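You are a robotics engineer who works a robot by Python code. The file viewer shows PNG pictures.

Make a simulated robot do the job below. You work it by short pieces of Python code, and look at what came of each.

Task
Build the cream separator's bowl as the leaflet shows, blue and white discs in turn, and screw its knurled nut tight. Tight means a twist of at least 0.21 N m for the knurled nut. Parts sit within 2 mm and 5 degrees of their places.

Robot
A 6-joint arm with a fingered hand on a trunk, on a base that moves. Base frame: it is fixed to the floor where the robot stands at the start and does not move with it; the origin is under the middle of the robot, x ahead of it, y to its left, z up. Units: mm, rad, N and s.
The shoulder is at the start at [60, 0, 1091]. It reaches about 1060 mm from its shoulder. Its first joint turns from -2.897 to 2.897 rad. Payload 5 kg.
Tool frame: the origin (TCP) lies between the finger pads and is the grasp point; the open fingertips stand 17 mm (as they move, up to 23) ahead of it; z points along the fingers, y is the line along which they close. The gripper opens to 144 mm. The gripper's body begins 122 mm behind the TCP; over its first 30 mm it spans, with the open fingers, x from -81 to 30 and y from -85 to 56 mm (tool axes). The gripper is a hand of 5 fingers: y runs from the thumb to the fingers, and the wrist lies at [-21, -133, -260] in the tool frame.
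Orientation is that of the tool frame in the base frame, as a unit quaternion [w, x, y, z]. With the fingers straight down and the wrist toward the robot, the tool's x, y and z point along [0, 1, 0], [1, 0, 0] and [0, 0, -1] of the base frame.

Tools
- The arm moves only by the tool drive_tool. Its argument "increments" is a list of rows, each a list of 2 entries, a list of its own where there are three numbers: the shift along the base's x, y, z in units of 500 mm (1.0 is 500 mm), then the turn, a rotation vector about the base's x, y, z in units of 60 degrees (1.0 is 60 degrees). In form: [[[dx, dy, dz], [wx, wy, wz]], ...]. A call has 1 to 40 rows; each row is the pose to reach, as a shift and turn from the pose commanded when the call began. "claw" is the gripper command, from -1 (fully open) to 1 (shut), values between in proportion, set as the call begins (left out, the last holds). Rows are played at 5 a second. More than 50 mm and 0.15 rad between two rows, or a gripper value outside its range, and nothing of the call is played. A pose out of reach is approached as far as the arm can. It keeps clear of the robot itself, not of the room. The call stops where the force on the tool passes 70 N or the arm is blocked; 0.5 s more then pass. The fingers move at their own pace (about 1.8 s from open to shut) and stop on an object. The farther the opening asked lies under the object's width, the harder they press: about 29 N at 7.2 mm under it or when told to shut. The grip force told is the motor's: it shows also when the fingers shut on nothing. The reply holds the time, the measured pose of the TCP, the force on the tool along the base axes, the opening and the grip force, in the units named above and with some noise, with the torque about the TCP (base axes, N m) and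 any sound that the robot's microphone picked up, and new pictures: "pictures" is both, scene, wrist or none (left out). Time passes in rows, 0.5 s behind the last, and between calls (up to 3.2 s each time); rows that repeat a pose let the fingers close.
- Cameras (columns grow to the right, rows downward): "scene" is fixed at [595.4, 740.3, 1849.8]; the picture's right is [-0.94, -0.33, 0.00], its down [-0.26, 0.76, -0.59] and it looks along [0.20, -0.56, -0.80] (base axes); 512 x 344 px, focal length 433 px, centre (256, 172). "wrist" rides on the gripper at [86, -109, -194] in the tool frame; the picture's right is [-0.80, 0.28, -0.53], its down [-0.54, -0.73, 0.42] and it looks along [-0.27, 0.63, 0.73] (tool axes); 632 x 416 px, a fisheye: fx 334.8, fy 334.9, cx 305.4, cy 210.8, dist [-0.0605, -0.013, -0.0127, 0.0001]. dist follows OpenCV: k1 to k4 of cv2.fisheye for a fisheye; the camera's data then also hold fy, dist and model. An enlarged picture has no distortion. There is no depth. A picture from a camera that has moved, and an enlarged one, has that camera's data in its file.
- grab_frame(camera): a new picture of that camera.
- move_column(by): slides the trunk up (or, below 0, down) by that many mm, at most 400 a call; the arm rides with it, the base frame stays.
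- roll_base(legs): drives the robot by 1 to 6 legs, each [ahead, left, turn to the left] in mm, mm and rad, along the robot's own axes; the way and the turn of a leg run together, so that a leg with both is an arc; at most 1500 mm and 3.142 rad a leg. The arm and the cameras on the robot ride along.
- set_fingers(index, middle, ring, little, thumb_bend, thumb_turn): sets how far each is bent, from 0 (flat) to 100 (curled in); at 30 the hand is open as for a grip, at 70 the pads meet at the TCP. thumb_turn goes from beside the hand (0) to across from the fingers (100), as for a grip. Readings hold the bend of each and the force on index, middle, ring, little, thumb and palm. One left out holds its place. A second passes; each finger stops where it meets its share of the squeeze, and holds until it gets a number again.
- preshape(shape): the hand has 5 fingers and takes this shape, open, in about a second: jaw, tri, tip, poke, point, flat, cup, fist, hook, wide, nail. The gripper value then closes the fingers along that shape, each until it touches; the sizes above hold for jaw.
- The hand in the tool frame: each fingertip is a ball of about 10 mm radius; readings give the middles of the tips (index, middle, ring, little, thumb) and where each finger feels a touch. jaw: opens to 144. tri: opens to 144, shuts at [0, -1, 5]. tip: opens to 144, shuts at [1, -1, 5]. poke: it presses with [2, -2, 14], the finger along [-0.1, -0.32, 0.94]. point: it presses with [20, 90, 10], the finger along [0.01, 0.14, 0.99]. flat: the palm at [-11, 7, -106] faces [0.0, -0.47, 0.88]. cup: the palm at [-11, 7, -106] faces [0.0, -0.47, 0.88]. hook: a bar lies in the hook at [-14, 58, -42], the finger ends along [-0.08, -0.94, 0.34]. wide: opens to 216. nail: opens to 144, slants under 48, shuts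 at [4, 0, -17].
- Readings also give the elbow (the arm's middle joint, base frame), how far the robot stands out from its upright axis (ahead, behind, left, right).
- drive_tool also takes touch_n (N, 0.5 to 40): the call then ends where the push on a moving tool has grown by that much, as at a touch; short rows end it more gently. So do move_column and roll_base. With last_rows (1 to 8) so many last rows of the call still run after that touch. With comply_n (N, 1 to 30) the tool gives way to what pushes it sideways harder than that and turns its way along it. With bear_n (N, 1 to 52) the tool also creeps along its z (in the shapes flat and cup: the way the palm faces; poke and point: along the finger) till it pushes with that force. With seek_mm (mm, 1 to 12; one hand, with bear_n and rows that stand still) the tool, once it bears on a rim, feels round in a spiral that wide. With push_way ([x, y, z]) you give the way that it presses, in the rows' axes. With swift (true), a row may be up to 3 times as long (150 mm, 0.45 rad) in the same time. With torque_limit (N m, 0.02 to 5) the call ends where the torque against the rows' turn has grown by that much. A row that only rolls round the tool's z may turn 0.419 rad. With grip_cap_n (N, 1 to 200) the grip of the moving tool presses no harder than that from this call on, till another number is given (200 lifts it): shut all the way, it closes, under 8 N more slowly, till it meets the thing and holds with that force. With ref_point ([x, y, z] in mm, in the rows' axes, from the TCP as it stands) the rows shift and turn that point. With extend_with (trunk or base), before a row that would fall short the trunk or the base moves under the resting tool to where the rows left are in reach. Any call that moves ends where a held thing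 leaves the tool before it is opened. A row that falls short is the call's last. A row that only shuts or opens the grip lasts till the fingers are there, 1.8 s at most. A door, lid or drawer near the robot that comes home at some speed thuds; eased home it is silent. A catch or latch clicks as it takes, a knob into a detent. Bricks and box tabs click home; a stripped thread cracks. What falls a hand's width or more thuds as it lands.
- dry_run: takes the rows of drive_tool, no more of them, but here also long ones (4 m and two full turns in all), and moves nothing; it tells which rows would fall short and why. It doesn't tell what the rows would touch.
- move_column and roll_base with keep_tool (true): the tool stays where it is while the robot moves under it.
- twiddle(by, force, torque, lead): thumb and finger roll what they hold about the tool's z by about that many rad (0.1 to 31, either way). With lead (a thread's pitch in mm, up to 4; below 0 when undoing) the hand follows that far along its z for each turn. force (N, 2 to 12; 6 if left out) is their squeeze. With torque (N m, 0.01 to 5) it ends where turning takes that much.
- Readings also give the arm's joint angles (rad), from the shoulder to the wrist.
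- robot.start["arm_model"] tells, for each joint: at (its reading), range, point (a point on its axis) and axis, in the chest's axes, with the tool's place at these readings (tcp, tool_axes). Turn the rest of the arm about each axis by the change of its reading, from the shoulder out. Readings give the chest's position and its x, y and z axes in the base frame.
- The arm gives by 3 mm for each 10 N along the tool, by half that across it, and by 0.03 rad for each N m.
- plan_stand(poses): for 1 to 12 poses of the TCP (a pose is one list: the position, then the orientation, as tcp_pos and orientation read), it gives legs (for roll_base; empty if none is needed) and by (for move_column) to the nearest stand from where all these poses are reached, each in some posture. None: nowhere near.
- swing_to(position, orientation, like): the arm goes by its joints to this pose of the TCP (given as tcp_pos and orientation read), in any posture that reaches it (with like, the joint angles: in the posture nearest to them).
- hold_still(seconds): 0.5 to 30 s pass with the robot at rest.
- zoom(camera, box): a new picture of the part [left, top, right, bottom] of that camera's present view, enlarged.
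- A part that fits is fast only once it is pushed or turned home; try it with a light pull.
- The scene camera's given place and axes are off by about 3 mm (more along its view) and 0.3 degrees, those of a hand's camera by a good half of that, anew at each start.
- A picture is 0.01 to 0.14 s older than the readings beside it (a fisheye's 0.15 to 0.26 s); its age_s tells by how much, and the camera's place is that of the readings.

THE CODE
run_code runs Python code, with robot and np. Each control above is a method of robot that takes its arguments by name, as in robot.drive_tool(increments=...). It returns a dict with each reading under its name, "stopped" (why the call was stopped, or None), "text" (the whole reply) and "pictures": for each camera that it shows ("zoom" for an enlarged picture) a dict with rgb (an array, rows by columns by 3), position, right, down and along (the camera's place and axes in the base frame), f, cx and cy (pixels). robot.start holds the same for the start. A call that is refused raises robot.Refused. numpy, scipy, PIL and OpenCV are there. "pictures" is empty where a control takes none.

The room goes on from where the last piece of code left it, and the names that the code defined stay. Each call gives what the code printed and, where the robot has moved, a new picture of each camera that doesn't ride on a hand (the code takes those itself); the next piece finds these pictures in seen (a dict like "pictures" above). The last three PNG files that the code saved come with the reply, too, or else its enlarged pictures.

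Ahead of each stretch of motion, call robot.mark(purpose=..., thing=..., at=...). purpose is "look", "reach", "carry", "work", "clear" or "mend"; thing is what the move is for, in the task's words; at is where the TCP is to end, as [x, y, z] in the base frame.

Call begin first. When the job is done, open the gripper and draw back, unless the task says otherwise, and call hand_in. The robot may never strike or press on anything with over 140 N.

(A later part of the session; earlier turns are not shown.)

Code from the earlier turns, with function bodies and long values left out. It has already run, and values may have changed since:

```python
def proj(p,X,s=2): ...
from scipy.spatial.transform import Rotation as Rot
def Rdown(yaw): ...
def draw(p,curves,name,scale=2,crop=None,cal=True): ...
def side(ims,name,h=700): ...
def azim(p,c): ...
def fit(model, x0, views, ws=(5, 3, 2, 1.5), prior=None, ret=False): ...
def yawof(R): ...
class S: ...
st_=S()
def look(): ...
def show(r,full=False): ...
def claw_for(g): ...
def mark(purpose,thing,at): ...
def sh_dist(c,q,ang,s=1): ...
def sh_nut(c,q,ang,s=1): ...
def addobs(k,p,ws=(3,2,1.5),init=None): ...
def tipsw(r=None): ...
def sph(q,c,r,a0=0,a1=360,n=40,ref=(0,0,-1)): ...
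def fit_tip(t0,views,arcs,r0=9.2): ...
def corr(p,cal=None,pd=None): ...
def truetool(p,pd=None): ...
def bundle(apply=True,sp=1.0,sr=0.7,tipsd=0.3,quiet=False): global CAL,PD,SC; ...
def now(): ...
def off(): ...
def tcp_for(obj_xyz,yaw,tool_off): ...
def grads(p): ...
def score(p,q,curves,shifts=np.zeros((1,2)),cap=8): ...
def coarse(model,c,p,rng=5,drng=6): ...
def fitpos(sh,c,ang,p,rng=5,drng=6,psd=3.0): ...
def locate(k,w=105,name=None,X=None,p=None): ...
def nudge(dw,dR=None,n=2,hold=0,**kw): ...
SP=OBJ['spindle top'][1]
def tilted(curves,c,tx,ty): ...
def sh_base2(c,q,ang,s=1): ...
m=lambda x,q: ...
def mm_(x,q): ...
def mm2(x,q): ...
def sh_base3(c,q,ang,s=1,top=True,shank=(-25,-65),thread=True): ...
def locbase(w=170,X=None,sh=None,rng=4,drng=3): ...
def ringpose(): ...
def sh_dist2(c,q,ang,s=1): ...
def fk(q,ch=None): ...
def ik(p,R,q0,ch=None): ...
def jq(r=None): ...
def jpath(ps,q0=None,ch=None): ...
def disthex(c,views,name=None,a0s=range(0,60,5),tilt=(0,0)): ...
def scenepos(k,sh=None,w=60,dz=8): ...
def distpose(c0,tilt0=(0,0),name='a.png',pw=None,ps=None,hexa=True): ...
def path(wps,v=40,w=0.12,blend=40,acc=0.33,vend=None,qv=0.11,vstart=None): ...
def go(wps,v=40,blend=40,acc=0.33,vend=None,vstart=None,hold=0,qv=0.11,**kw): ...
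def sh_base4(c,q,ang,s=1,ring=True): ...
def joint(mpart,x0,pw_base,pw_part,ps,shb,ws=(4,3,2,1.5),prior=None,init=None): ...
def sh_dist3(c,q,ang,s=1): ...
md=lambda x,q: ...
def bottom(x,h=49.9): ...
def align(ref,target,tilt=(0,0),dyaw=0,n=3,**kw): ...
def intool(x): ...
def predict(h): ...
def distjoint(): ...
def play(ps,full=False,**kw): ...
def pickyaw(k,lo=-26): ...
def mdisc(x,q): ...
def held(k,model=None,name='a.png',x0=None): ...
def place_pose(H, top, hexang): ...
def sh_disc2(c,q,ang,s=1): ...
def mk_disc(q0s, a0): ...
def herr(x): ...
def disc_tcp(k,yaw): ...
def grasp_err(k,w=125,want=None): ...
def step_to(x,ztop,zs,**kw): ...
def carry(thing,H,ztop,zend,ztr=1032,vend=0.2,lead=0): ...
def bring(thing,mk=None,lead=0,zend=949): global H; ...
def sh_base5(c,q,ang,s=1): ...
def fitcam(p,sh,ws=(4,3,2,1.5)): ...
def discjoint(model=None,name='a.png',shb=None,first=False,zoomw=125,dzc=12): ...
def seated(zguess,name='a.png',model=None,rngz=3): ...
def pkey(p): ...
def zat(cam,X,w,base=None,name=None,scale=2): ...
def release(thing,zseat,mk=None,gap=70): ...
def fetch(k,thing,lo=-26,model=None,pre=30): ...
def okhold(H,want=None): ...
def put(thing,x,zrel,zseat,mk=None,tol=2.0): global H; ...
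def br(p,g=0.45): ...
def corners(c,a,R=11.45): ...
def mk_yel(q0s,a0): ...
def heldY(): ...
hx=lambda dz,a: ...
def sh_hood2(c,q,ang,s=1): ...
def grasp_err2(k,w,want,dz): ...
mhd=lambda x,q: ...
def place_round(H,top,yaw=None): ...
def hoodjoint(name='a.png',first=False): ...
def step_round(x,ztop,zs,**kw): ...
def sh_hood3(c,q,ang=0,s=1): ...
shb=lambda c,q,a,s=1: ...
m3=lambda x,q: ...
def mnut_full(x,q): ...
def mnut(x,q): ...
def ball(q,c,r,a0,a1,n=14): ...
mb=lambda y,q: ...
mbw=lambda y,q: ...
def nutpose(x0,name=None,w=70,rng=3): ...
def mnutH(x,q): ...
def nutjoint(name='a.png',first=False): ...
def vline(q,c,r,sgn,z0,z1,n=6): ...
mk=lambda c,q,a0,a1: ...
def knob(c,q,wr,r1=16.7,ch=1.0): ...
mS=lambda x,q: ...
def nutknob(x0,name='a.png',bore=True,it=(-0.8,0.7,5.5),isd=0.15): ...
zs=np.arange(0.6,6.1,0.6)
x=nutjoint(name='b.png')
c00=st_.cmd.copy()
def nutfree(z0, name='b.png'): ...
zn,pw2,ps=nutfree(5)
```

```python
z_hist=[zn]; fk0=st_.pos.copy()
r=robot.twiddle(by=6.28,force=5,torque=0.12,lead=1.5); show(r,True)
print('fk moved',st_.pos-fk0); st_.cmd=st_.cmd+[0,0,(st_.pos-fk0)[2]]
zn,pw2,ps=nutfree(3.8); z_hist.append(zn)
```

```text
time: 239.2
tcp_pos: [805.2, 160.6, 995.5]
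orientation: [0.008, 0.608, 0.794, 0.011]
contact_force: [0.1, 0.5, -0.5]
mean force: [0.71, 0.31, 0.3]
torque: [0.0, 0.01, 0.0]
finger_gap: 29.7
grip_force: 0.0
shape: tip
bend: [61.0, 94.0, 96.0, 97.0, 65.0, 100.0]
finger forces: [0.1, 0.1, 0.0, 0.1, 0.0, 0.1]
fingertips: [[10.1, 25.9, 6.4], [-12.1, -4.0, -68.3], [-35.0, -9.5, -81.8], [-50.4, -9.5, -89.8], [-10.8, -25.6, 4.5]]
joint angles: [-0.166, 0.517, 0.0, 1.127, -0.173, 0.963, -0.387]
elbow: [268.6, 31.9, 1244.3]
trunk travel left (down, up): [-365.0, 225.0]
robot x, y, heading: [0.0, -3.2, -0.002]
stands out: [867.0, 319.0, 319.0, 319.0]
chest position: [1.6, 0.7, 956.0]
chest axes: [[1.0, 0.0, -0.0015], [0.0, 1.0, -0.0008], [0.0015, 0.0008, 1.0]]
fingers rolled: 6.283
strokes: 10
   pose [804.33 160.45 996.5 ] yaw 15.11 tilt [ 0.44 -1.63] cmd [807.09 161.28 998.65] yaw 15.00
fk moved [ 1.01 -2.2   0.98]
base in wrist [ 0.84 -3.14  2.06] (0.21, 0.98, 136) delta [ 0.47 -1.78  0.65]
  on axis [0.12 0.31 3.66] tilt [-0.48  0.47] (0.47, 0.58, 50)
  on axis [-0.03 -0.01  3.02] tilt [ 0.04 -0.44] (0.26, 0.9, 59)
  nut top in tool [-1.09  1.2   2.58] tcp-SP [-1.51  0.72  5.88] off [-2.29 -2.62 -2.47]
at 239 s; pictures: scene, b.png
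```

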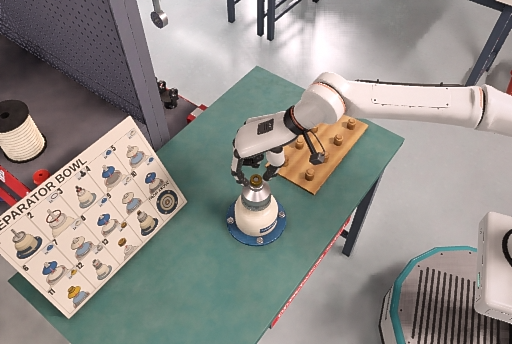

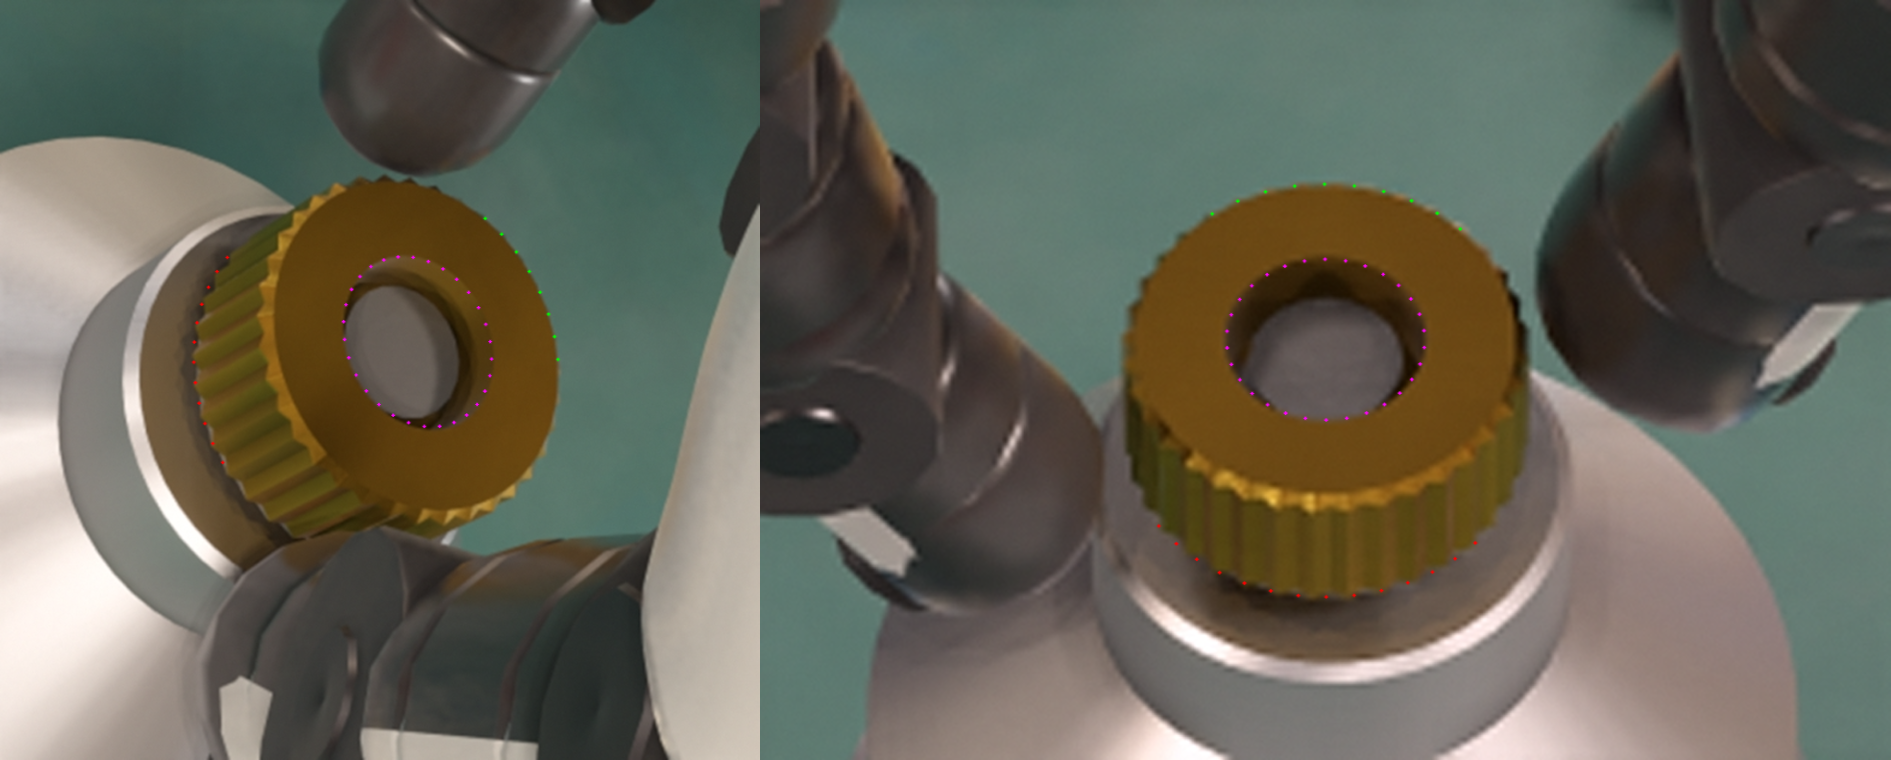

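```python
r=nudge([1.2,-0.4,-0.3],n=1,grip_cap_n=200,pictures='none')
fk0=st_.pos.copy()
r=robot.twiddle(by=18,force=7,torque=0.3,lead=2.0); show(r,True)
print('fk moved',st_.pos-fk0); st_.cmd=st_.cmd+[0,0,(st_.pos-fk0)[2]]
zn,pw2,ps=nutfree(-1); z_hist.append(zn); print(z_hist)
```

```text
t 239.8 stopped: None | F [-0.3, 0.1, 0.4] T [-0.01, 0.03, 0.02] gap 32.5 grip 0.1 ff [0.1, 0.0, 0.0, 0.1, 0.0, 0.0]
   ["joints allow a turn about the tool's z of: [1.222, -0.873]"]
   tips [[1.1, 27.4, 5.3], [-13.1, -5.2, -67.1], [-35.5, -9.3, -78.9], [-51.3, -11.9, -87.7], [-0.1, -29.2, 5.0]]
   pose [804.64 161.63 995.09] yaw 15.06 tilt [ 0.52 -1.62] cmd [808.29 160.88 999.33] yaw 15.00
time: 293.4
tcp_pos: [805.6, 159.0, 988.9]
orientation: [0.008, 0.608, 0.794, 0.011]
contact_force: [-0.2, 0.4, 0.1]
mean force: [0.42, 0.55, 0.03]
torque: [0.01, 0.02, 0.03]
finger_gap: 33.3
grip_force: 0.0
shape: tip
bend: [61.0, 95.0, 97.0, 99.0, 63.0, 100.0]
finger forces: [0.0, 0.1, 0.0, 0.1, 0.1, 0.0]
fingertips: [[8.5, 24.9, 6.9], [-11.8, -4.8, -72.2], [-34.7, -9.3, -82.9], [-52.2, -9.1, -93.6], [-8.0, -26.5, 4.1]]
joint angles: [-0.164, 0.52, 0.0, 1.138, -0.166, 0.946, -0.386]
elbow: [267.0, 33.7, 1246.1]
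trunk travel left (down, up): [-365.0, 225.0]
robot x, y, heading: [0.1, -3.2, -0.002]
stands out: [868.0, 319.0, 319.0, 319.0]
chest position: [1.6, 0.7, 955.9]
chest axes: [[1.0, -0.0001, -0.0015], [0.0001, 1.0, -0.0008], [0.0015, 0.0008, 1.0]]
fingers rolled: 17.994
strokes: 26
   pose [804.97 161.07 990.2 ] yaw 15.02 tilt [ 0.44 -1.55] cmd [808.29 160.88 999.33] yaw 15.00
fk moved [ 0.33 -0.55 -4.89]
base in wrist [-1.09  1.75  0.8 ] (0.04, 1.0, 137) delta [ 1.56 -3.53 -0.15]
  on axis [ 0.03  0.07 -0.52] tilt [-0.82  0.42] (0.37, 0.69, 52)
  on axis [ 0.09  0.03 -1.2 ] tilt [ 0.14 -0.44] (0.34, 0.79, 57)
  nut top in tool [ 0.44 -0.1  -0.37] tcp-SP [ 0.22 -0.4  -1.23] off [-1.76 -3.34 -4.39]
[np.float64(5.414437012043891), np.float64(3.339966763814118), np.float64(-0.8591782694925314)]
at 293 s; pictures: scene, b.png
```

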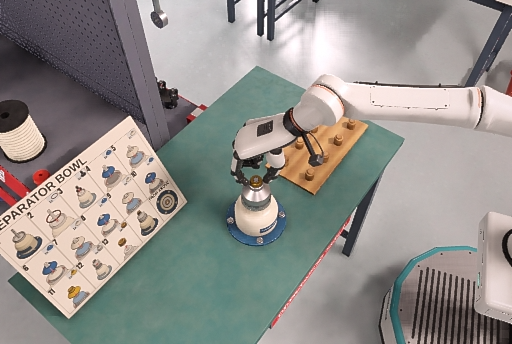

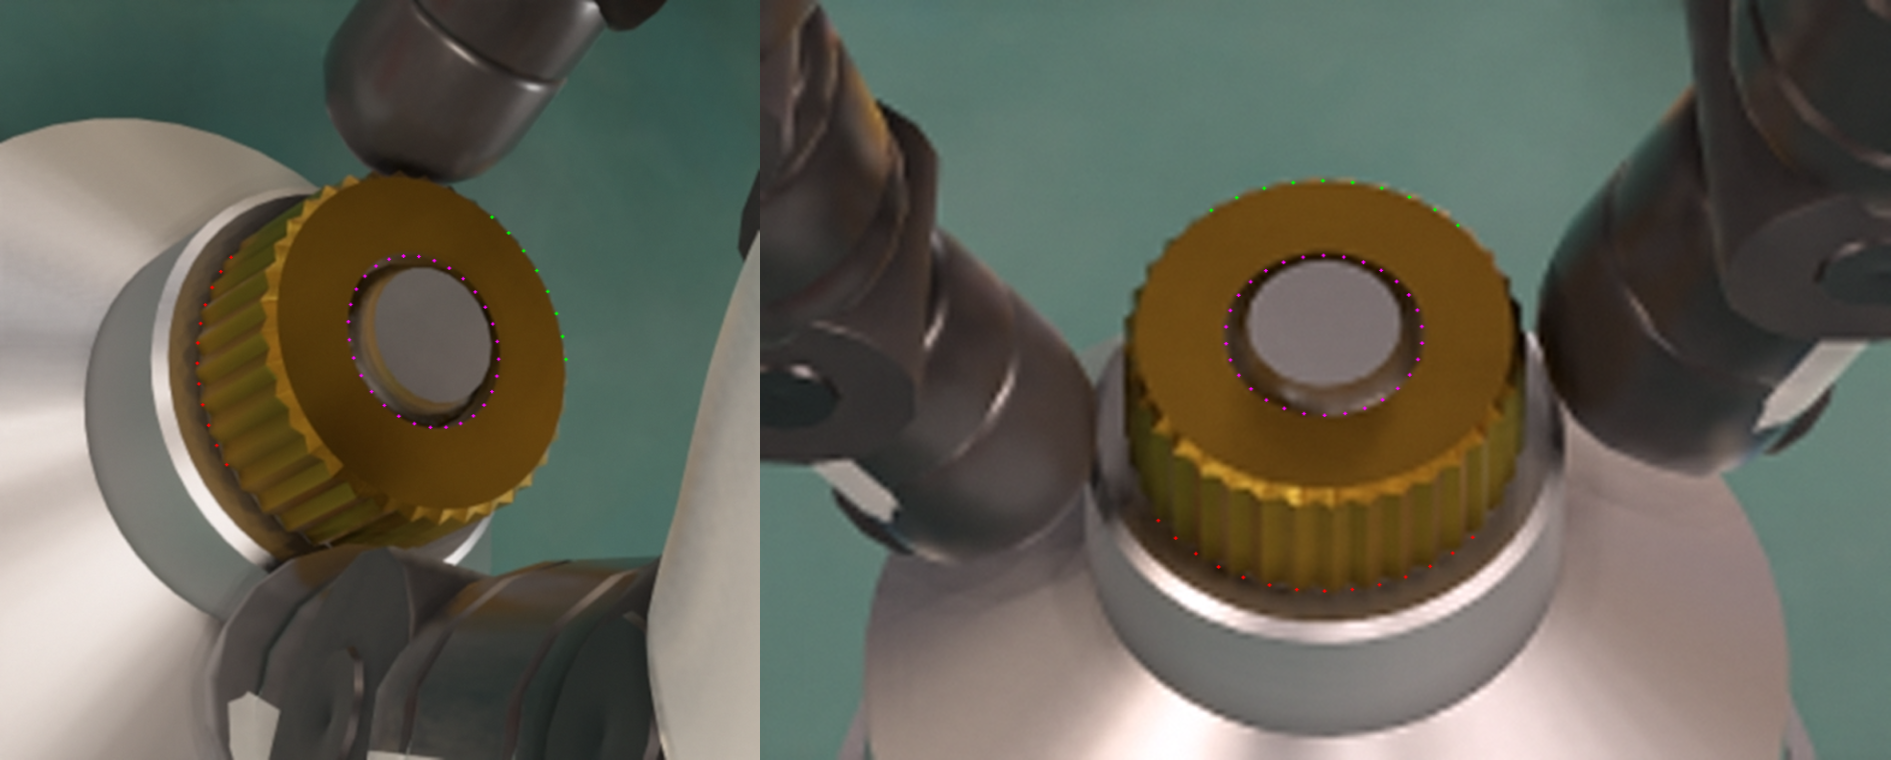

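```python
r=nudge([0,0,2.6],n=1,pictures='none')
fk0=st_.pos.copy()
r=robot.twiddle(by=6,force=9,torque=0.3,lead=1.5); show(r,True)
print('fk moved',st_.pos-fk0); st_.cmd=st_.cmd+[0,0,(st_.pos-fk0)[2]]
zn,pw2,ps=nutfree(-1); z_hist.append(zn); print(z_hist)
```

```text
t 294.1 stopped: None | F [-0.1, -0.2, 1.0] T [0.02, -0.02, -0.01] gap 35.8 grip 0.1 ff [0.0, 0.1, 0.0, 0.0, 0.1, 0.1]
   ["joints allow a turn about the tool's z of: [1.222, -0.873]"]
   tips [[-0.2, 28.3, 6.9], [-13.3, -6.0, -68.0], [-35.2, -9.9, -78.8], [-52.5, -11.7, -88.3], [0.2, -28.4, 4.0]]
   pose [805.92 160.63 993.82] yaw 15.05 tilt [ 0.41 -1.59] cmd [808.29 160.88 997.04] yaw 15.00
time: 343.9
tcp_pos: [799.7, 160.2, 994.9]
orientation: [0.01, 0.729, 0.685, 0.017]
contact_force: [0.1, 0.7, 0.8]
mean force: [0.42, 0.04, -0.18]
torque: [-0.01, -0.01, -0.01]
finger_gap: 38.7
grip_force: 0.1
shape: tip
bend: [58.0, 93.0, 95.0, 96.0, 59.0, 100.0]
finger forces: [0.2, 0.1, 0.1, 0.0, 0.0, 0.0]
fingertips: [[0.1, 29.7, 5.9], [-11.8, -5.3, -67.9], [-35.3, -10.2, -78.8], [-52.5, -12.3, -88.1], [0.0, -30.3, 4.7]]
joint angles: [-0.241, 0.483, 0.0, 1.187, -0.503, 0.96, 0.161]
elbow: [253.1, 46.3, 1252.3]
trunk travel left (down, up): [-365.0, 225.0]
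robot x, y, heading: [0.0, -3.2, -0.002]
stands out: [865.0, 319.0, 319.0, 319.0]
chest position: [1.5, 0.8, 956.0]
chest axes: [[1.0, 0.0, -0.0015], [0.0, 1.0, -0.0008], [0.0015, 0.0008, 1.0]]
fingers rolled: 6.004
strokes: 8
   pose [799.73 161.64 994.67] yaw -3.66 tilt [ 0.68 -2.18] cmd [808.29 160.88 997.04] yaw 15.00
fk moved [-6.2   1.01  0.85]
base in wrist [ 1.14 -0.99  0.36] (0.01, 0.97, 134) delta [ 0.42 -2.55 -0.51]
  on axis [-0.11 -0.14 -0.42] tilt [-0.45  0.48] (0.26, 0.73, 51)
  on axis [ 0.09  0.03 -1.19] tilt [ 0.33 -0.1 ] (0.32, 0.84, 56)
  nut top in tool [-0.82  6.08  3.92] tcp-SP [-6.16  1.16  2.89] off [-8.15 -1.79 -3.72]
[np.float64(5.414437012043891), np.float64(3.339966763814118), np.float64(-0.8591782694925314), np.float64(-0.8094269669377354)]
at 344 s; pictures: scene, b.png
```

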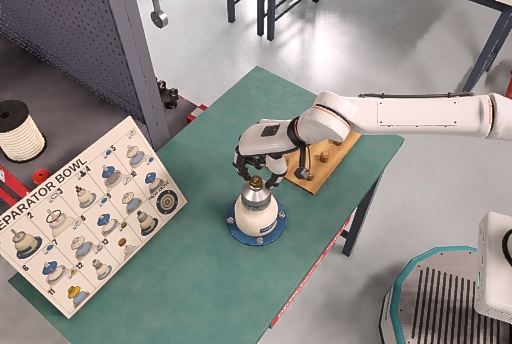

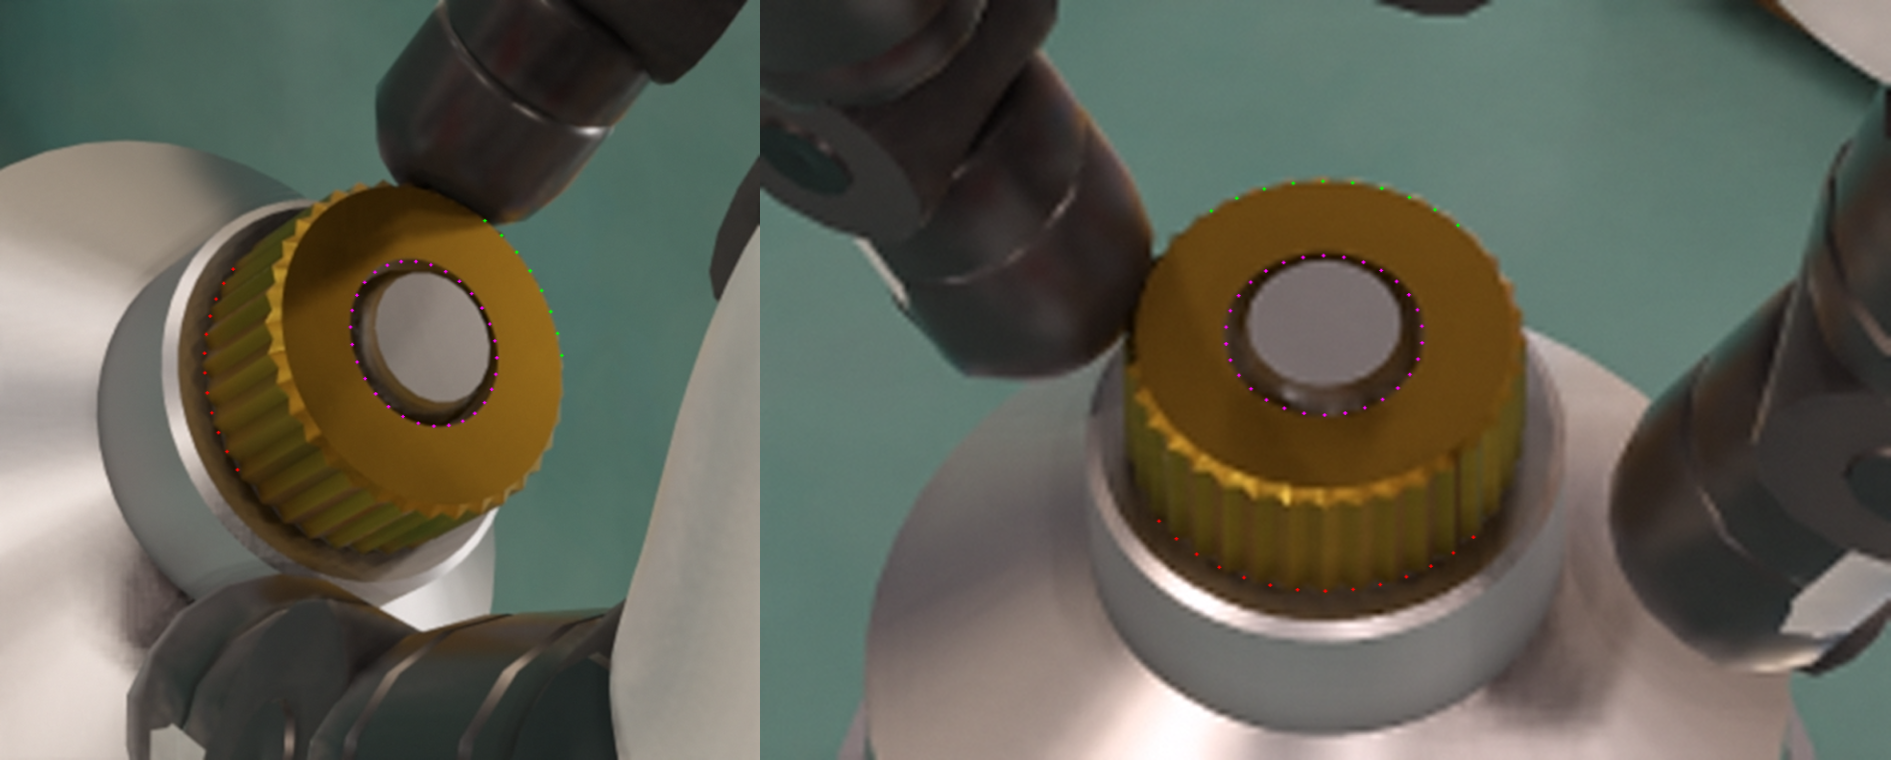

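```python
print({k:v for k,v in r.items() if k in('stopped','sound','sounds')},list(r.keys()))
tp,tR=now(); st_.cmd,st_.cmdR=tp.copy(),st_.R
NT=SP+[0,0,-1.1]
RT=Rdown(-3.7)*Rot.from_rotvec(np.radians([-1.0,0,0]))
gT=NT-RT.apply([0,2.0,1.9]); print(gT-SP)
mark('reach','knurled nut',gT)
up=gT+[0,0,30]
r=play([(tp+(up-tp)*np.array([a,a,b]),st_.cmdR if a<0.6 else RT) for a,b in ((0.5,0.15),(0.9,0.55),(1,1))],pictures='none')
r=robot.preshape(shape='tri'); show(r)
look(); locbase(220,SP-[0,0,60],sh=shb,rng=4,drng=2); tp,tR=now(); print('tcp-goal',tp-gT,'off',off())
```

```text
{'stopped': None} ['stopped', 'text', 'time', 'tcp_pos', 'orientation', 'contact_force', 'mean force', 'torque', 'finger_gap', 'grip_force', 'shape', 'bend', 'finger forces', 'fingertips', 'joint angles', 'elbow', 'trunk travel left (down, up)', 'robot x, y, heading', 'stands out', 'chest position', 'chest axes', 'fingers rolled', 'strokes', 'pictures']
[-2.03  0.13  0.76]
t 344.9 stopped: None | F [0.0, -0.6, 0.9] T [-0.01, 0.01, 0.05] gap 38.5 grip 0.1 ff [0.0, 0.0, 0.1, 0.0, 0.1, 0.0]
   ["joints allow a turn about the tool's z of: [0.873, -1.047]"]
   tips [[0.1, 29.7, 5.9], [-12.7, -4.7, -66.9], [-35.3, -10.2, -78.8], [-52.5, -12.3, -88.1], [0.0, -30.3, 4.7]]
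   pose [ 803.39  162.29 1023.47] yaw -3.58 tilt [-0.38 -1.06] cmd [ 804.28  158.07 1022.04] yaw -3.70
t 345.8 stopped: None | F [0.0, -0.1, 0.5] T [-0.03, 0.01, 0.01] gap 133.6 grip 0.2 ff [0.0, 0.0, 0.0, 0.1, 0.0, 0.0]
   tips [[11.3, 81.0, 5.1], [-12.1, 72.2, 5.9], [-35.3, -10.2, -78.8], [-52.5, -12.3, -88.1], [0.0, -81.8, 3.4]]
   pose [ 802.83  160.77 1022.05] yaw -3.55 tilt [-0.46 -1.09] cmd [ 804.28  158.07 1022.04] yaw -3.70
base in wrist [-0.1  -0.62 -2.42] (0.07, 0.96, 133) delta [ 0.51 -1.92  1.92]
tcp-goal [-1.03  0.78 31.93] off [-1.03  0.78  1.93]
at 346 s; pictures: scene, 649_zoom.png
```

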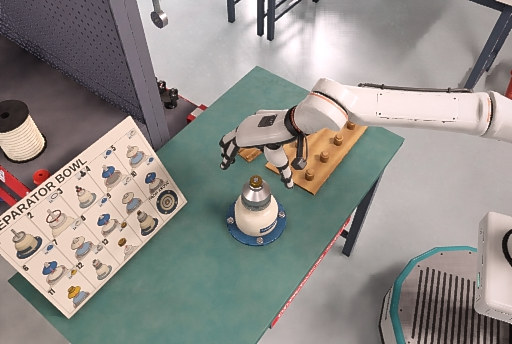

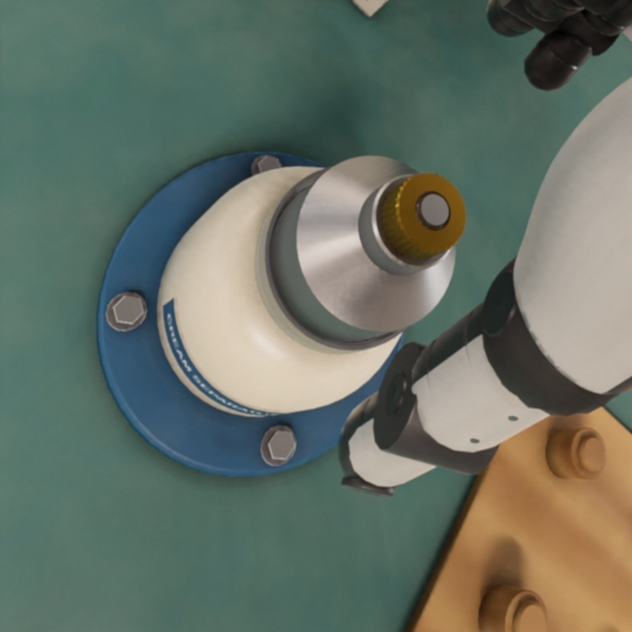

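```python
goal=st_.cmd+(gT-tp)+[0,0,0.3]
c00=st_.cmd.copy()
r=play([(c00+(goal-c00)*np.array([min(1,2*t),min(1,2*t),t]),RT) for t in (0.1,0.3,0.55,0.77,0.92,1,1)],claw=claw_for(39),pictures='none')
zn,pw2,ps=nutfree(-1)
tp,tR=now(); print('nut top in tool',tR.inv().apply(NT-tp))
```

```text
t 349.7 stopped: None | F [0.6, 0.1, -0.2] T [-0.03, 0.0, -0.02] gap 42.6 grip 7.3 ff [0.0, 0.1, 0.1, 0.1, 0.1, 0.0]
   ["joints allow a turn about the tool's z of: [0.873, -1.222]"]
   tips [[12.3, 31.2, 5.8], [-12.6, 30.9, 5.6], [-35.3, -10.2, -78.8], [-52.5, -12.3, -88.1], [-0.3, -32.7, 3.8]]
   pose [804.24 159.57 990.7 ] yaw -3.59 tilt [-0.29 -1.05] cmd [805.31 157.29 990.41] yaw -3.70
base in wrist [-0.1   0.49  1.21] (0.02, 0.97, 134) delta [ 0.61 -2.41  0.7 ]
  on axis [-0.03 -0.03 -0.57] tilt [-0.28  0.43] (0.33, 0.72, 54)
  on axis [ 0.09  0.03 -1.2 ] tilt [ 0.13 -0.19] (0.3, 0.79, 58)
  nut top in tool [0.87 1.39 1.04] tcp-SP [-1.46 -0.78  0.13] off [-0.46 -0.13  1.  ]
nut top in tool [0.87 1.38 1.25]
at 350 s; pictures: scene, b.png
```

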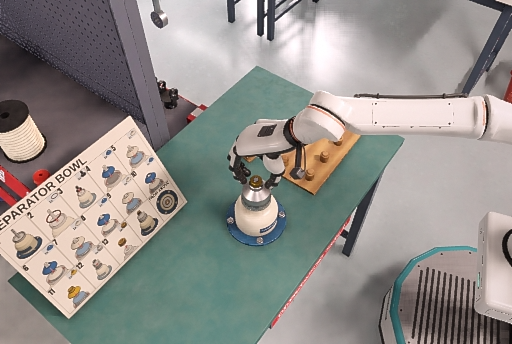

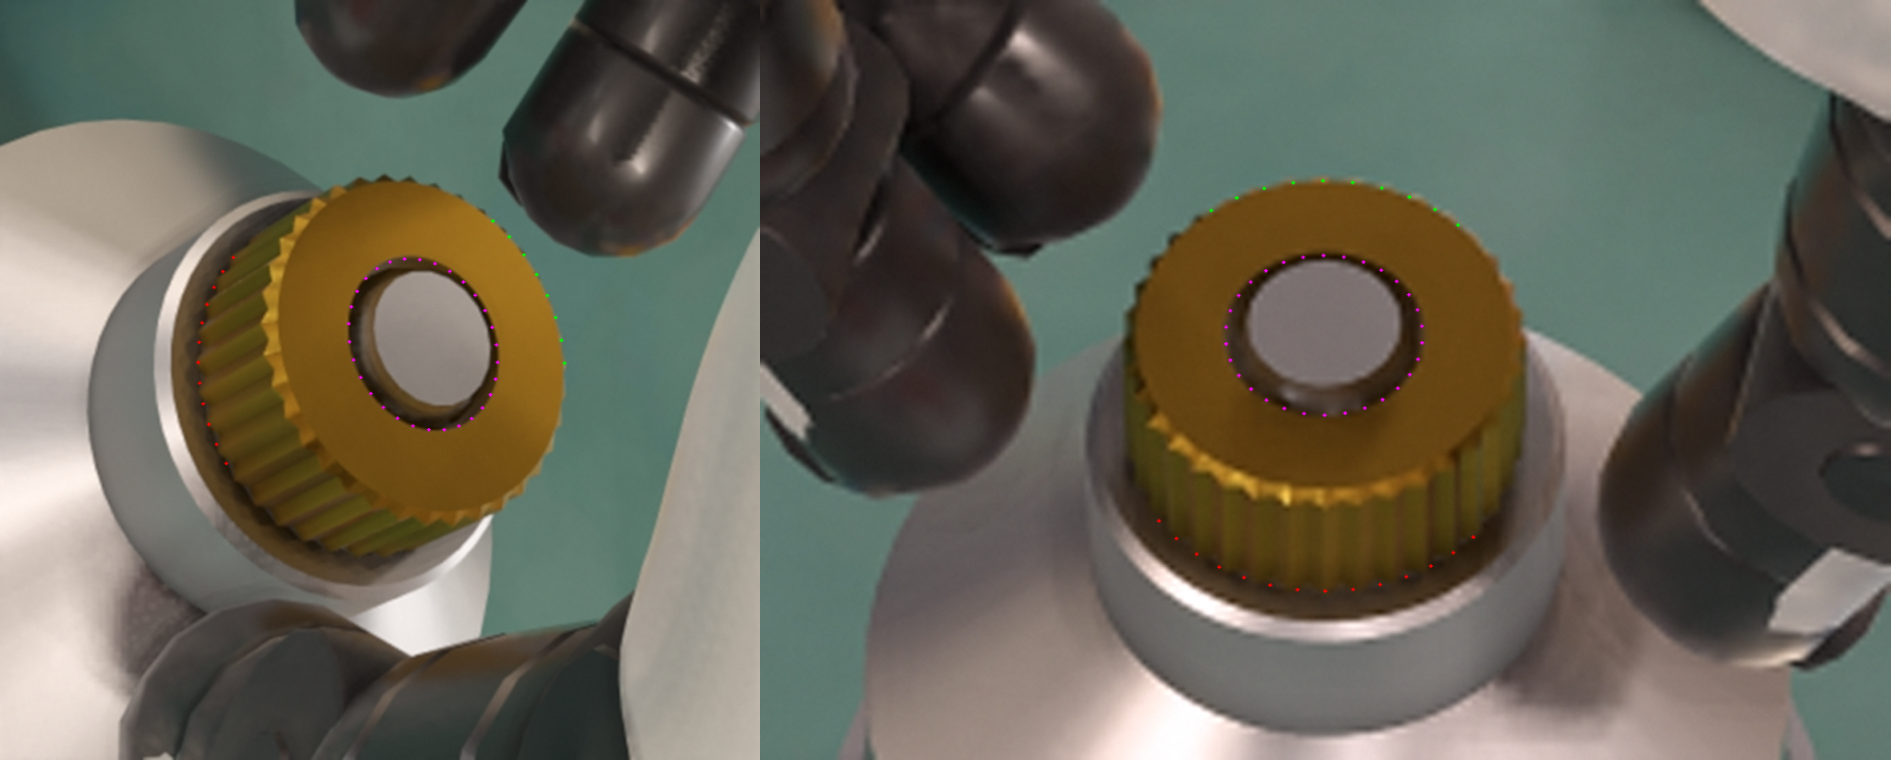

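```python
ref_s,ref_w=ps,pw2
mark('work','knurled nut',gT)
r=nudge([0,0,0],n=1,hold=3,claw=1.0,pictures='none')
print(r['text'])
tp,tR=now(); pw2=zat('wrist',NT-[0,0,6],80,st_.W); ps=zat('scene',NT-[0,0,6],34)
side([pw2['rgb'],ps['rgb']],'a.png',760)
```

```text
t 351.6 stopped: None | F [-5.4, -0.8, 4.6] T [-0.07, -0.14, 0.02] gap 16.7 grip 28.8 ff [12.1, 13.3, 0.0, 0.1, 24.1, 0.0]
   ['mean force: [-1.02, -0.22, 2.47]', 'touch: [[10.5, 12.9, 5.4], [-8.2, 13.3, 14.2], -, -, [-1.4, -12.1, 2.3]]', "joints allow a turn about the tool's z of: [0.873, -1.222]"]
   tips [[13.1, 16.6, 5.3], [-12.8, 16.9, 3.2], [-35.3, -10.3, -85.9], [-50.0, -11.0, -95.1], [-2.3, -17.0, 3.2]]
   pose [802.66 160.22 994.09] yaw -3.58 tilt [-0.43 -1.35] cmd [805.31 157.29 990.41] yaw -3.70
time: 351.6
tcp_pos: [803.2, 159.5, 993.8]
orientation: [0.011, 0.729, 0.684, 0.006]
contact_force: [-5.4, -0.8, 4.6]
mean force: [-1.02, -0.22, 2.47]
torque: [-0.07, -0.14, 0.02]
finger_gap: 16.7
grip_force: 28.8
shape: tri
bend: [67.0, 67.0, 99.0, 100.0, 65.0, 100.0]
finger forces: [12.1, 13.3, 0.0, 0.1, 24.1, 0.0]
fingertips: [[13.1, 16.6, 5.3], [-12.8, 16.9, 3.2], [-35.3, -10.3, -85.9], [-50.0, -11.0, -95.1], [-2.3, -17.0, 3.2]]
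touch: [[10.5, 12.9, 5.4], [-8.2, 13.3, 14.2], -, -, [-1.4, -12.1, 2.3]]
joint angles: [-0.241, 0.513, 0.0, 1.138, -0.524, 1.005, 0.136]
elbow: [262.0, 50.6, 1246.9]
joints allow a turn about the tool's z of: [0.873, -1.222]
trunk travel left (down, up): [-365.0, 225.0]
robot x, y, heading: [-0.1, -3.2, -0.002]
stands out: [876.0, 319.0, 319.0, 319.0]
chest position: [-0.0, -0.0, 956.8]
chest axes: [[1.0, 0.0001, -0.0007], [-0.0001, 1.0, -0.0007], [0.0007, 0.0007, 1.0]]
at 352 s; pictures: scene, a.png
```

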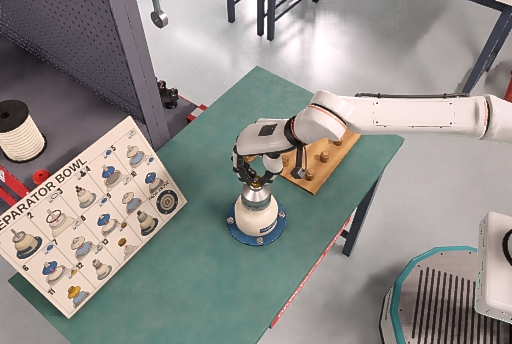

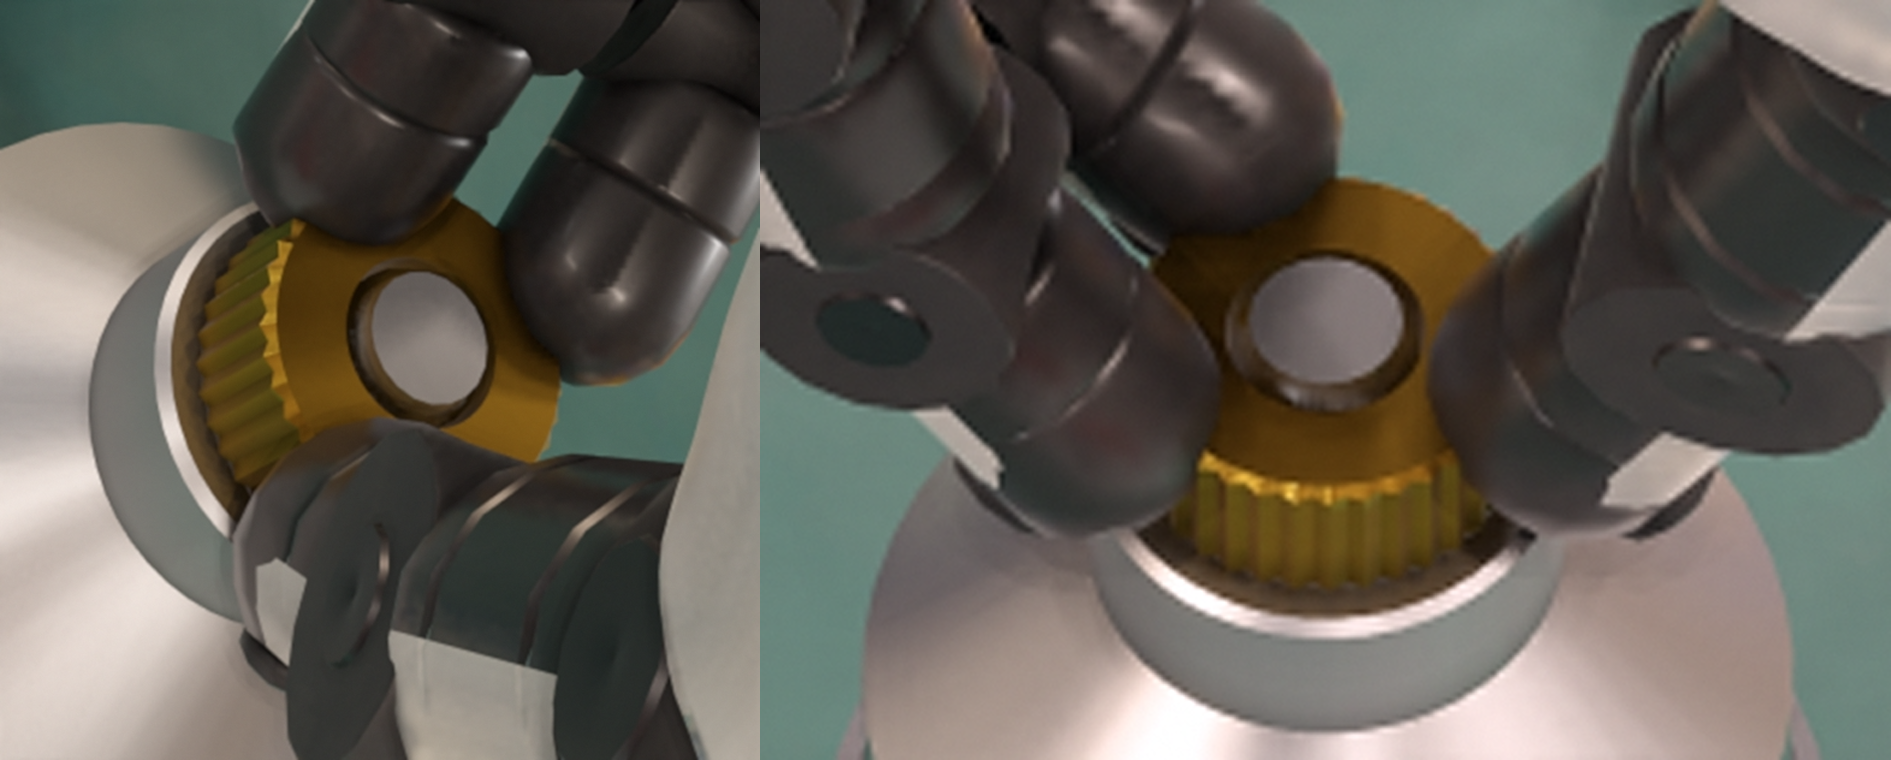

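```python
def turnrows(angs,dz=0):
    ax=st_.cmd+st_.cmdR.apply([0.6,1.5,0]); out=[]
    for a in angs:
        Rz=Rot.from_rotvec([0,0,-a]); out.append((ax+Rz.apply(st_.cmd-ax)-[0,0,dz*min(1,a/0.15)],Rz*st_.cmdR))
    return out
yaw0=yawof(st_.R)
r=play(turnrows(np.arange(1,21)*0.025,0.6),torque_limit=0.30,pictures='none')
print(r['text']); print('turned',yaw0-yawof(st_.R))
tp,tR=now(); pw2=zat('wrist',NT-[0,0,6],80,st_.W); ps=zat('scene',NT-[0,0,6],34)
side([pw2['rgb'],ps['rgb']],'a.png',760)
```

```text
t 357.4 stopped: stopped in row 19: the torque grew by the amount asked; the commanded pose is now the measured one | F [-4.3, -4.2, 3.2] T [0.11, 0.07, 0.08] gap 11.0 grip 29.3 ff [18.3, 11.5, 0.0, 0.0, 29.6, 0.1]
   ['touch: [[10.8, 12.6, 6.2], [-7.2, 13.1, 14.9], -, -, [-4.2, -10.6, 5.1]]', "joints allow a turn about the tool's z of: [0.524, -1.571]", 'stopped in row 19: the torque grew by the amount asked; the commanded pose is now the measured one']
   tips [[13.0, 16.0, 6.0], [-13.1, 15.8, 6.0], [-36.4, -5.5, -93.2], [-51.6, -8.0, -99.8], [-7.1, -14.0, 1.6]]
   pose [802.36 159.02 994.74] yaw -28.68 tilt [-1.08 -1.02] cmd [805.01 156.08 991.05] yaw -28.68
time: 357.4
tcp_pos: [801.7, 160.6, 996.6]
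orientation: [0.013, 0.86, 0.51, 0.003]
contact_force: [-4.3, -4.2, 3.2]
torque: [0.11, 0.07, 0.08]
finger_gap: 11.0
grip_force: 29.3
shape: tri
bend: [66.0, 67.0, 100.0, 100.0, 66.0, 100.0]
finger forces: [18.3, 11.5, 0.0, 0.0, 29.6, 0.1]
fingertips: [[13.0, 16.0, 6.0], [-13.1, 15.8, 6.0], [-36.4, -5.5, -93.2], [-51.6, -8.0, -99.8], [-7.1, -14.0, 1.6]]
touch: [[10.8, 12.6, 6.2], [-7.2, 13.1, 14.9], -, -, [-4.2, -10.6, 5.1]]
joint angles: [-0.332, 0.606, 0.0, 0.991, -0.913, 1.321, 0.592]
elbow: [281.5, 77.8, 1222.4]
joints allow a turn about the tool's z of: [0.524, -1.571]
trunk travel left (down, up): [-365.0, 225.0]
robot x, y, heading: [0.0, -3.2, -0.002]
stands out: [865.0, 319.0, 320.0, 319.0]
chest position: [0.1, 0.2, 956.7]
chest axes: [[1.0, -0.0002, -0.0009], [0.0002, 1.0, -0.0009], [0.0009, 0.0009, 1.0]]
stopped in row 19: the torque grew by the amount asked; the commanded pose is now the measured one
turned 25.099734675550863
at 357 s; pictures: scene, a.png
```

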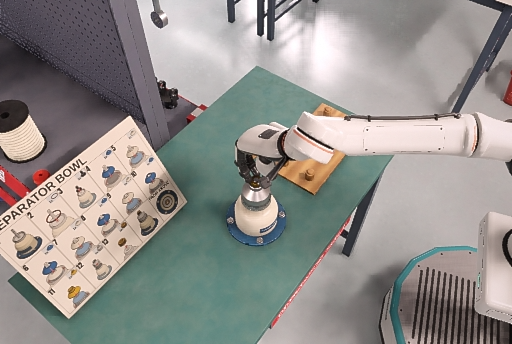

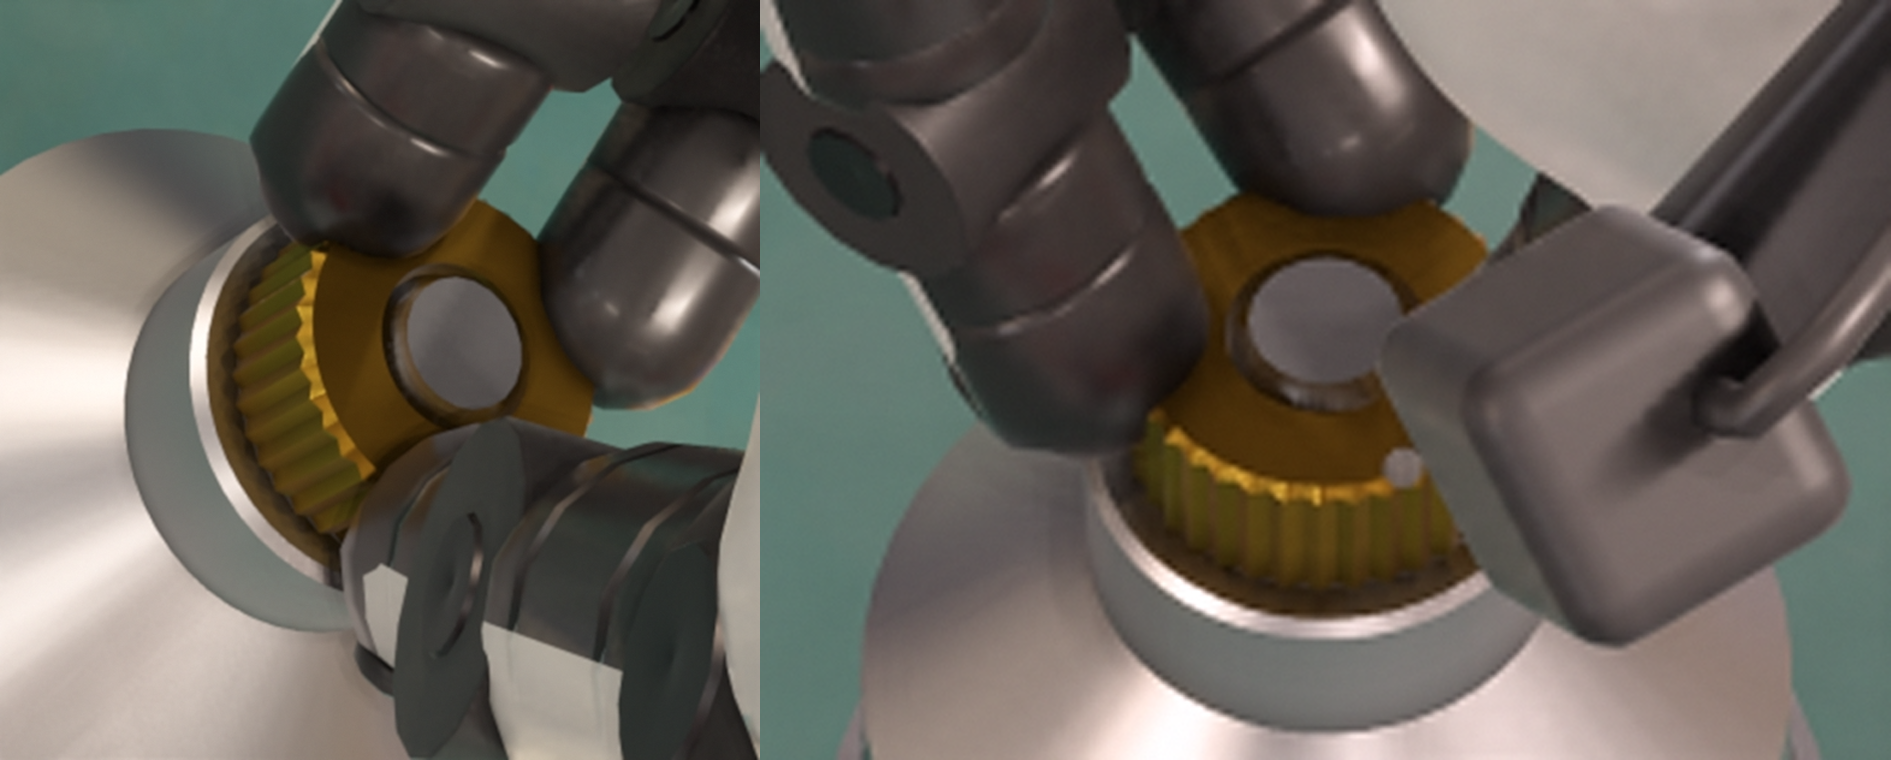

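```python
from scipy.ndimage import map_coordinates
def knurl(p,a0=-45,a1=22,zs=(-4,-5.5,-7,-8.5)):
    q=corr(p); az=azim(q,NT); a=np.arange(a0,a1,0.25); A=np.radians(az+a); g=p['rgb'].astype(float); g=g[...,0]-g[...,1]*0.9; o=[]
    for z in zs:
        uv=proj(q,NT+np.stack([14.6*np.cos(A),14.6*np.sin(A),0*A+z],1),1); o.append(map_coordinates(g,[uv[:,1]-0.5,uv[:,0]-0.5],order=1))
    s=np.mean(o,0); s=s-np.polyval(np.polyfit(a,s,3),a); return a,s
def kphase(p,N=36,**kw):
    a,s=knurl(p,**kw); c=(s*np.hanning(len(s))*np.exp(-1j*np.radians(a)*N)).sum(); return round(np.degrees(-np.angle(c))/N,2),round(abs(c)/len(s),2)
print([(N,kphase(ref_s,N)[1]) for N in range(24,50,2)])
ps1=zat('scene',NT-[0,0,6],34)
print('before',kphase(ref_s),'after',kphase(ps),kphase(ps1))
side([ref_s['rgb'][140:300,170:340],ps1['rgb'][140:300,170:340]],'a.png',700)
for i in range(6):
    g=robot.grab_frame(camera='wrist'); print({k:g.get(k) for k in ('time','torque','contact_force')})
```

```text
[(24, np.float64(0.31)), (26, np.float64(0.48)), (28, np.float64(0.65)), (30, np.float64(0.76)), (32, np.float64(0.75)), (34, np.float64(0.6)), (36, np.float64(0.33)), (38, np.float64(0.05)), (40, np.float64(0.18)), (42, np.float64(0.29)), (44, np.float64(0.28)), (46, np.float64(0.21)), (48, np.float64(0.13))]
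before (np.float64(-0.53), np.float64(0.33)) after (np.float64(-0.95), np.float64(0.43)) (np.float64(-0.98), np.float64(0.46))
{'time': None, 'torque': None, 'contact_force': None}
{'time': None, 'torque': None, 'contact_force': None}
{'time': None, 'torque': None, 'contact_force': None}
{'time': None, 'torque': None, 'contact_force': None}
{'time': None, 'torque': None, 'contact_force': None}
{'time': None, 'torque': None, 'contact_force': None}
at 357 s; pictures: a.png
```

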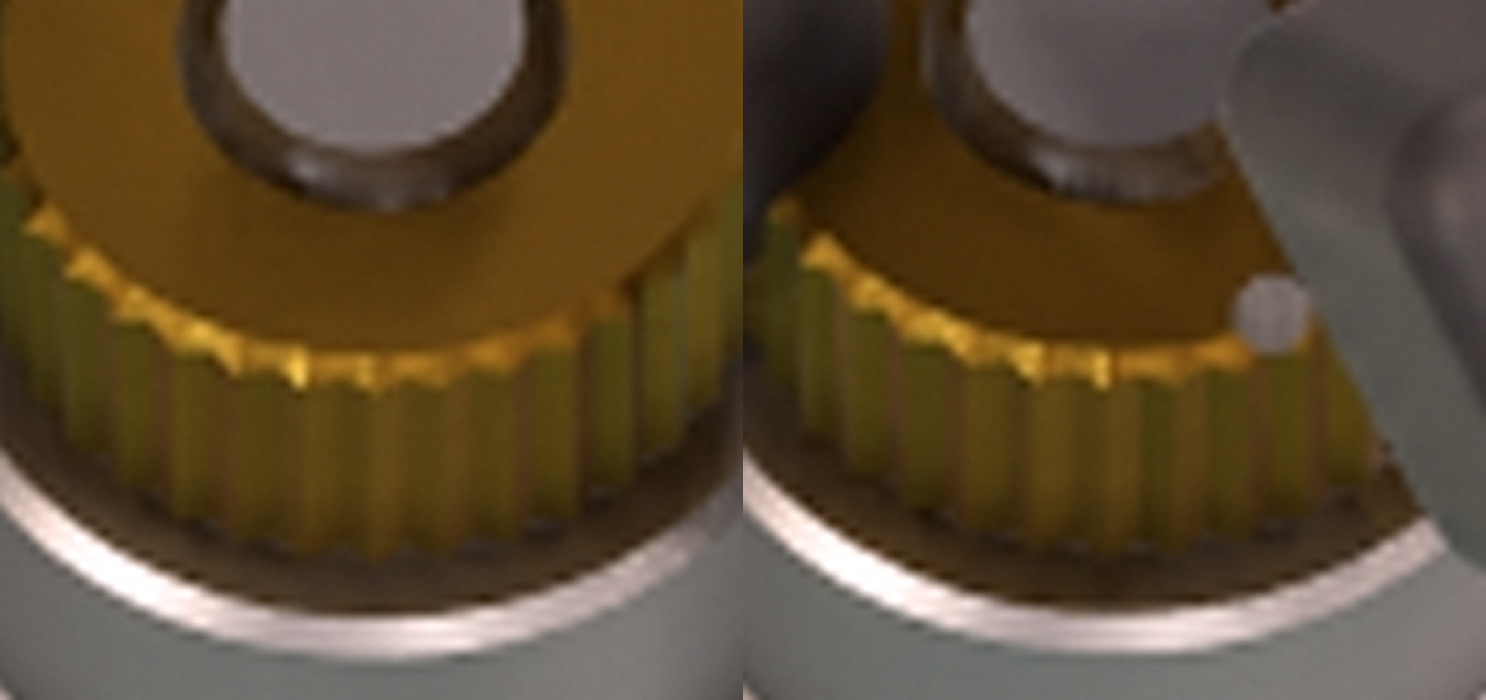

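```python
def turnrows(angs,axt):
    ax=st_.cmd+st_.cmdR.apply(axt); out=[]
    for a in angs:
        Rz=Rot.from_rotvec([0,0,-a]); out.append((ax+Rz.apply(st_.cmd-ax),Rz*st_.cmdR))
    return out
yaw0=yawof(st_.R)
r=play(turnrows(np.arange(1,9)*0.04,[1.5,2.2,0]),torque_limit=0.30,pictures='none')
print(r['text']); print('turned',yaw0-yawof(st_.R))
tp,tR=now(); pw3=zat('wrist',NT-[0,0,6],80,st_.W); ps3=zat('scene',NT-[0,0,6],34)
side([pw3['rgb'],ps3['rgb']],'a.png',760)
```

```text
t 359.2 stopped: None | F [3.6, -4.1, 11.8] T [-0.14, -0.15, 0.23] gap 8.7 grip 29.2 ff [17.9, 15.1, 0.0, 0.1, 29.6, 0.0]
   ['touch: [[7.3, 11.0, 14.3], [-6.3, 11.8, 15.6], -, -, [-10.8, -11.6, 13.9]]', "joints allow a turn about the tool's z of: [0.175, -1.92]"]
   tips [[11.6, 10.4, 2.7], [-11.9, 16.1, 5.2], [-36.4, -5.5, -93.2], [-51.6, -8.0, -99.8], [-13.6, -7.5, -0.1]]
   pose [ 805.92  159.07 1000.89] yaw -47.08 tilt [-1.41 -1.33] cmd [805.06 156.93 991.05] yaw -47.01
time: 359.2
tcp_pos: [805.1, 159.5, 1002.1]
orientation: [0.017, 0.931, 0.366, 0.006]
contact_force: [3.6, -4.1, 11.8]
torque: [-0.14, -0.15, 0.23]
finger_gap: 8.7
grip_force: 29.2
shape: tri
bend: [71.0, 67.0, 100.0, 100.0, 68.0, 100.0]
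finger forces: [17.9, 15.1, 0.0, 0.1, 29.6, 0.0]
fingertips: [[11.6, 10.4, 2.7], [-11.9, 16.1, 5.2], [-36.4, -5.5, -93.2], [-51.6, -8.0, -99.8], [-13.6, -7.5, -0.1]]
touch: [[7.3, 11.0, 14.3], [-6.3, 11.8, 15.6], -, -, [-10.8, -11.6, 13.9]]
joint angles: [-0.374, 0.766, 0.0, 0.719, -1.147, 1.686, 0.71]
elbow: [313.6, 98.0, 1183.4]
joints allow a turn about the tool's z of: [0.175, -1.92]
trunk travel left (down, up): [-365.0, 225.0]
robot x, y, heading: [0.1, -3.2, -0.002]
stands out: [863.0, 319.0, 334.0, 319.0]
chest position: [2.6, 0.3, 956.8]
chest axes: [[1.0, 0.0001, -0.0014], [-0.0001, 1.0, -0.0008], [0.0014, 0.0008, 1.0]]
turned 18.40397787742118
at 359 s; pictures: scene, a.png
```

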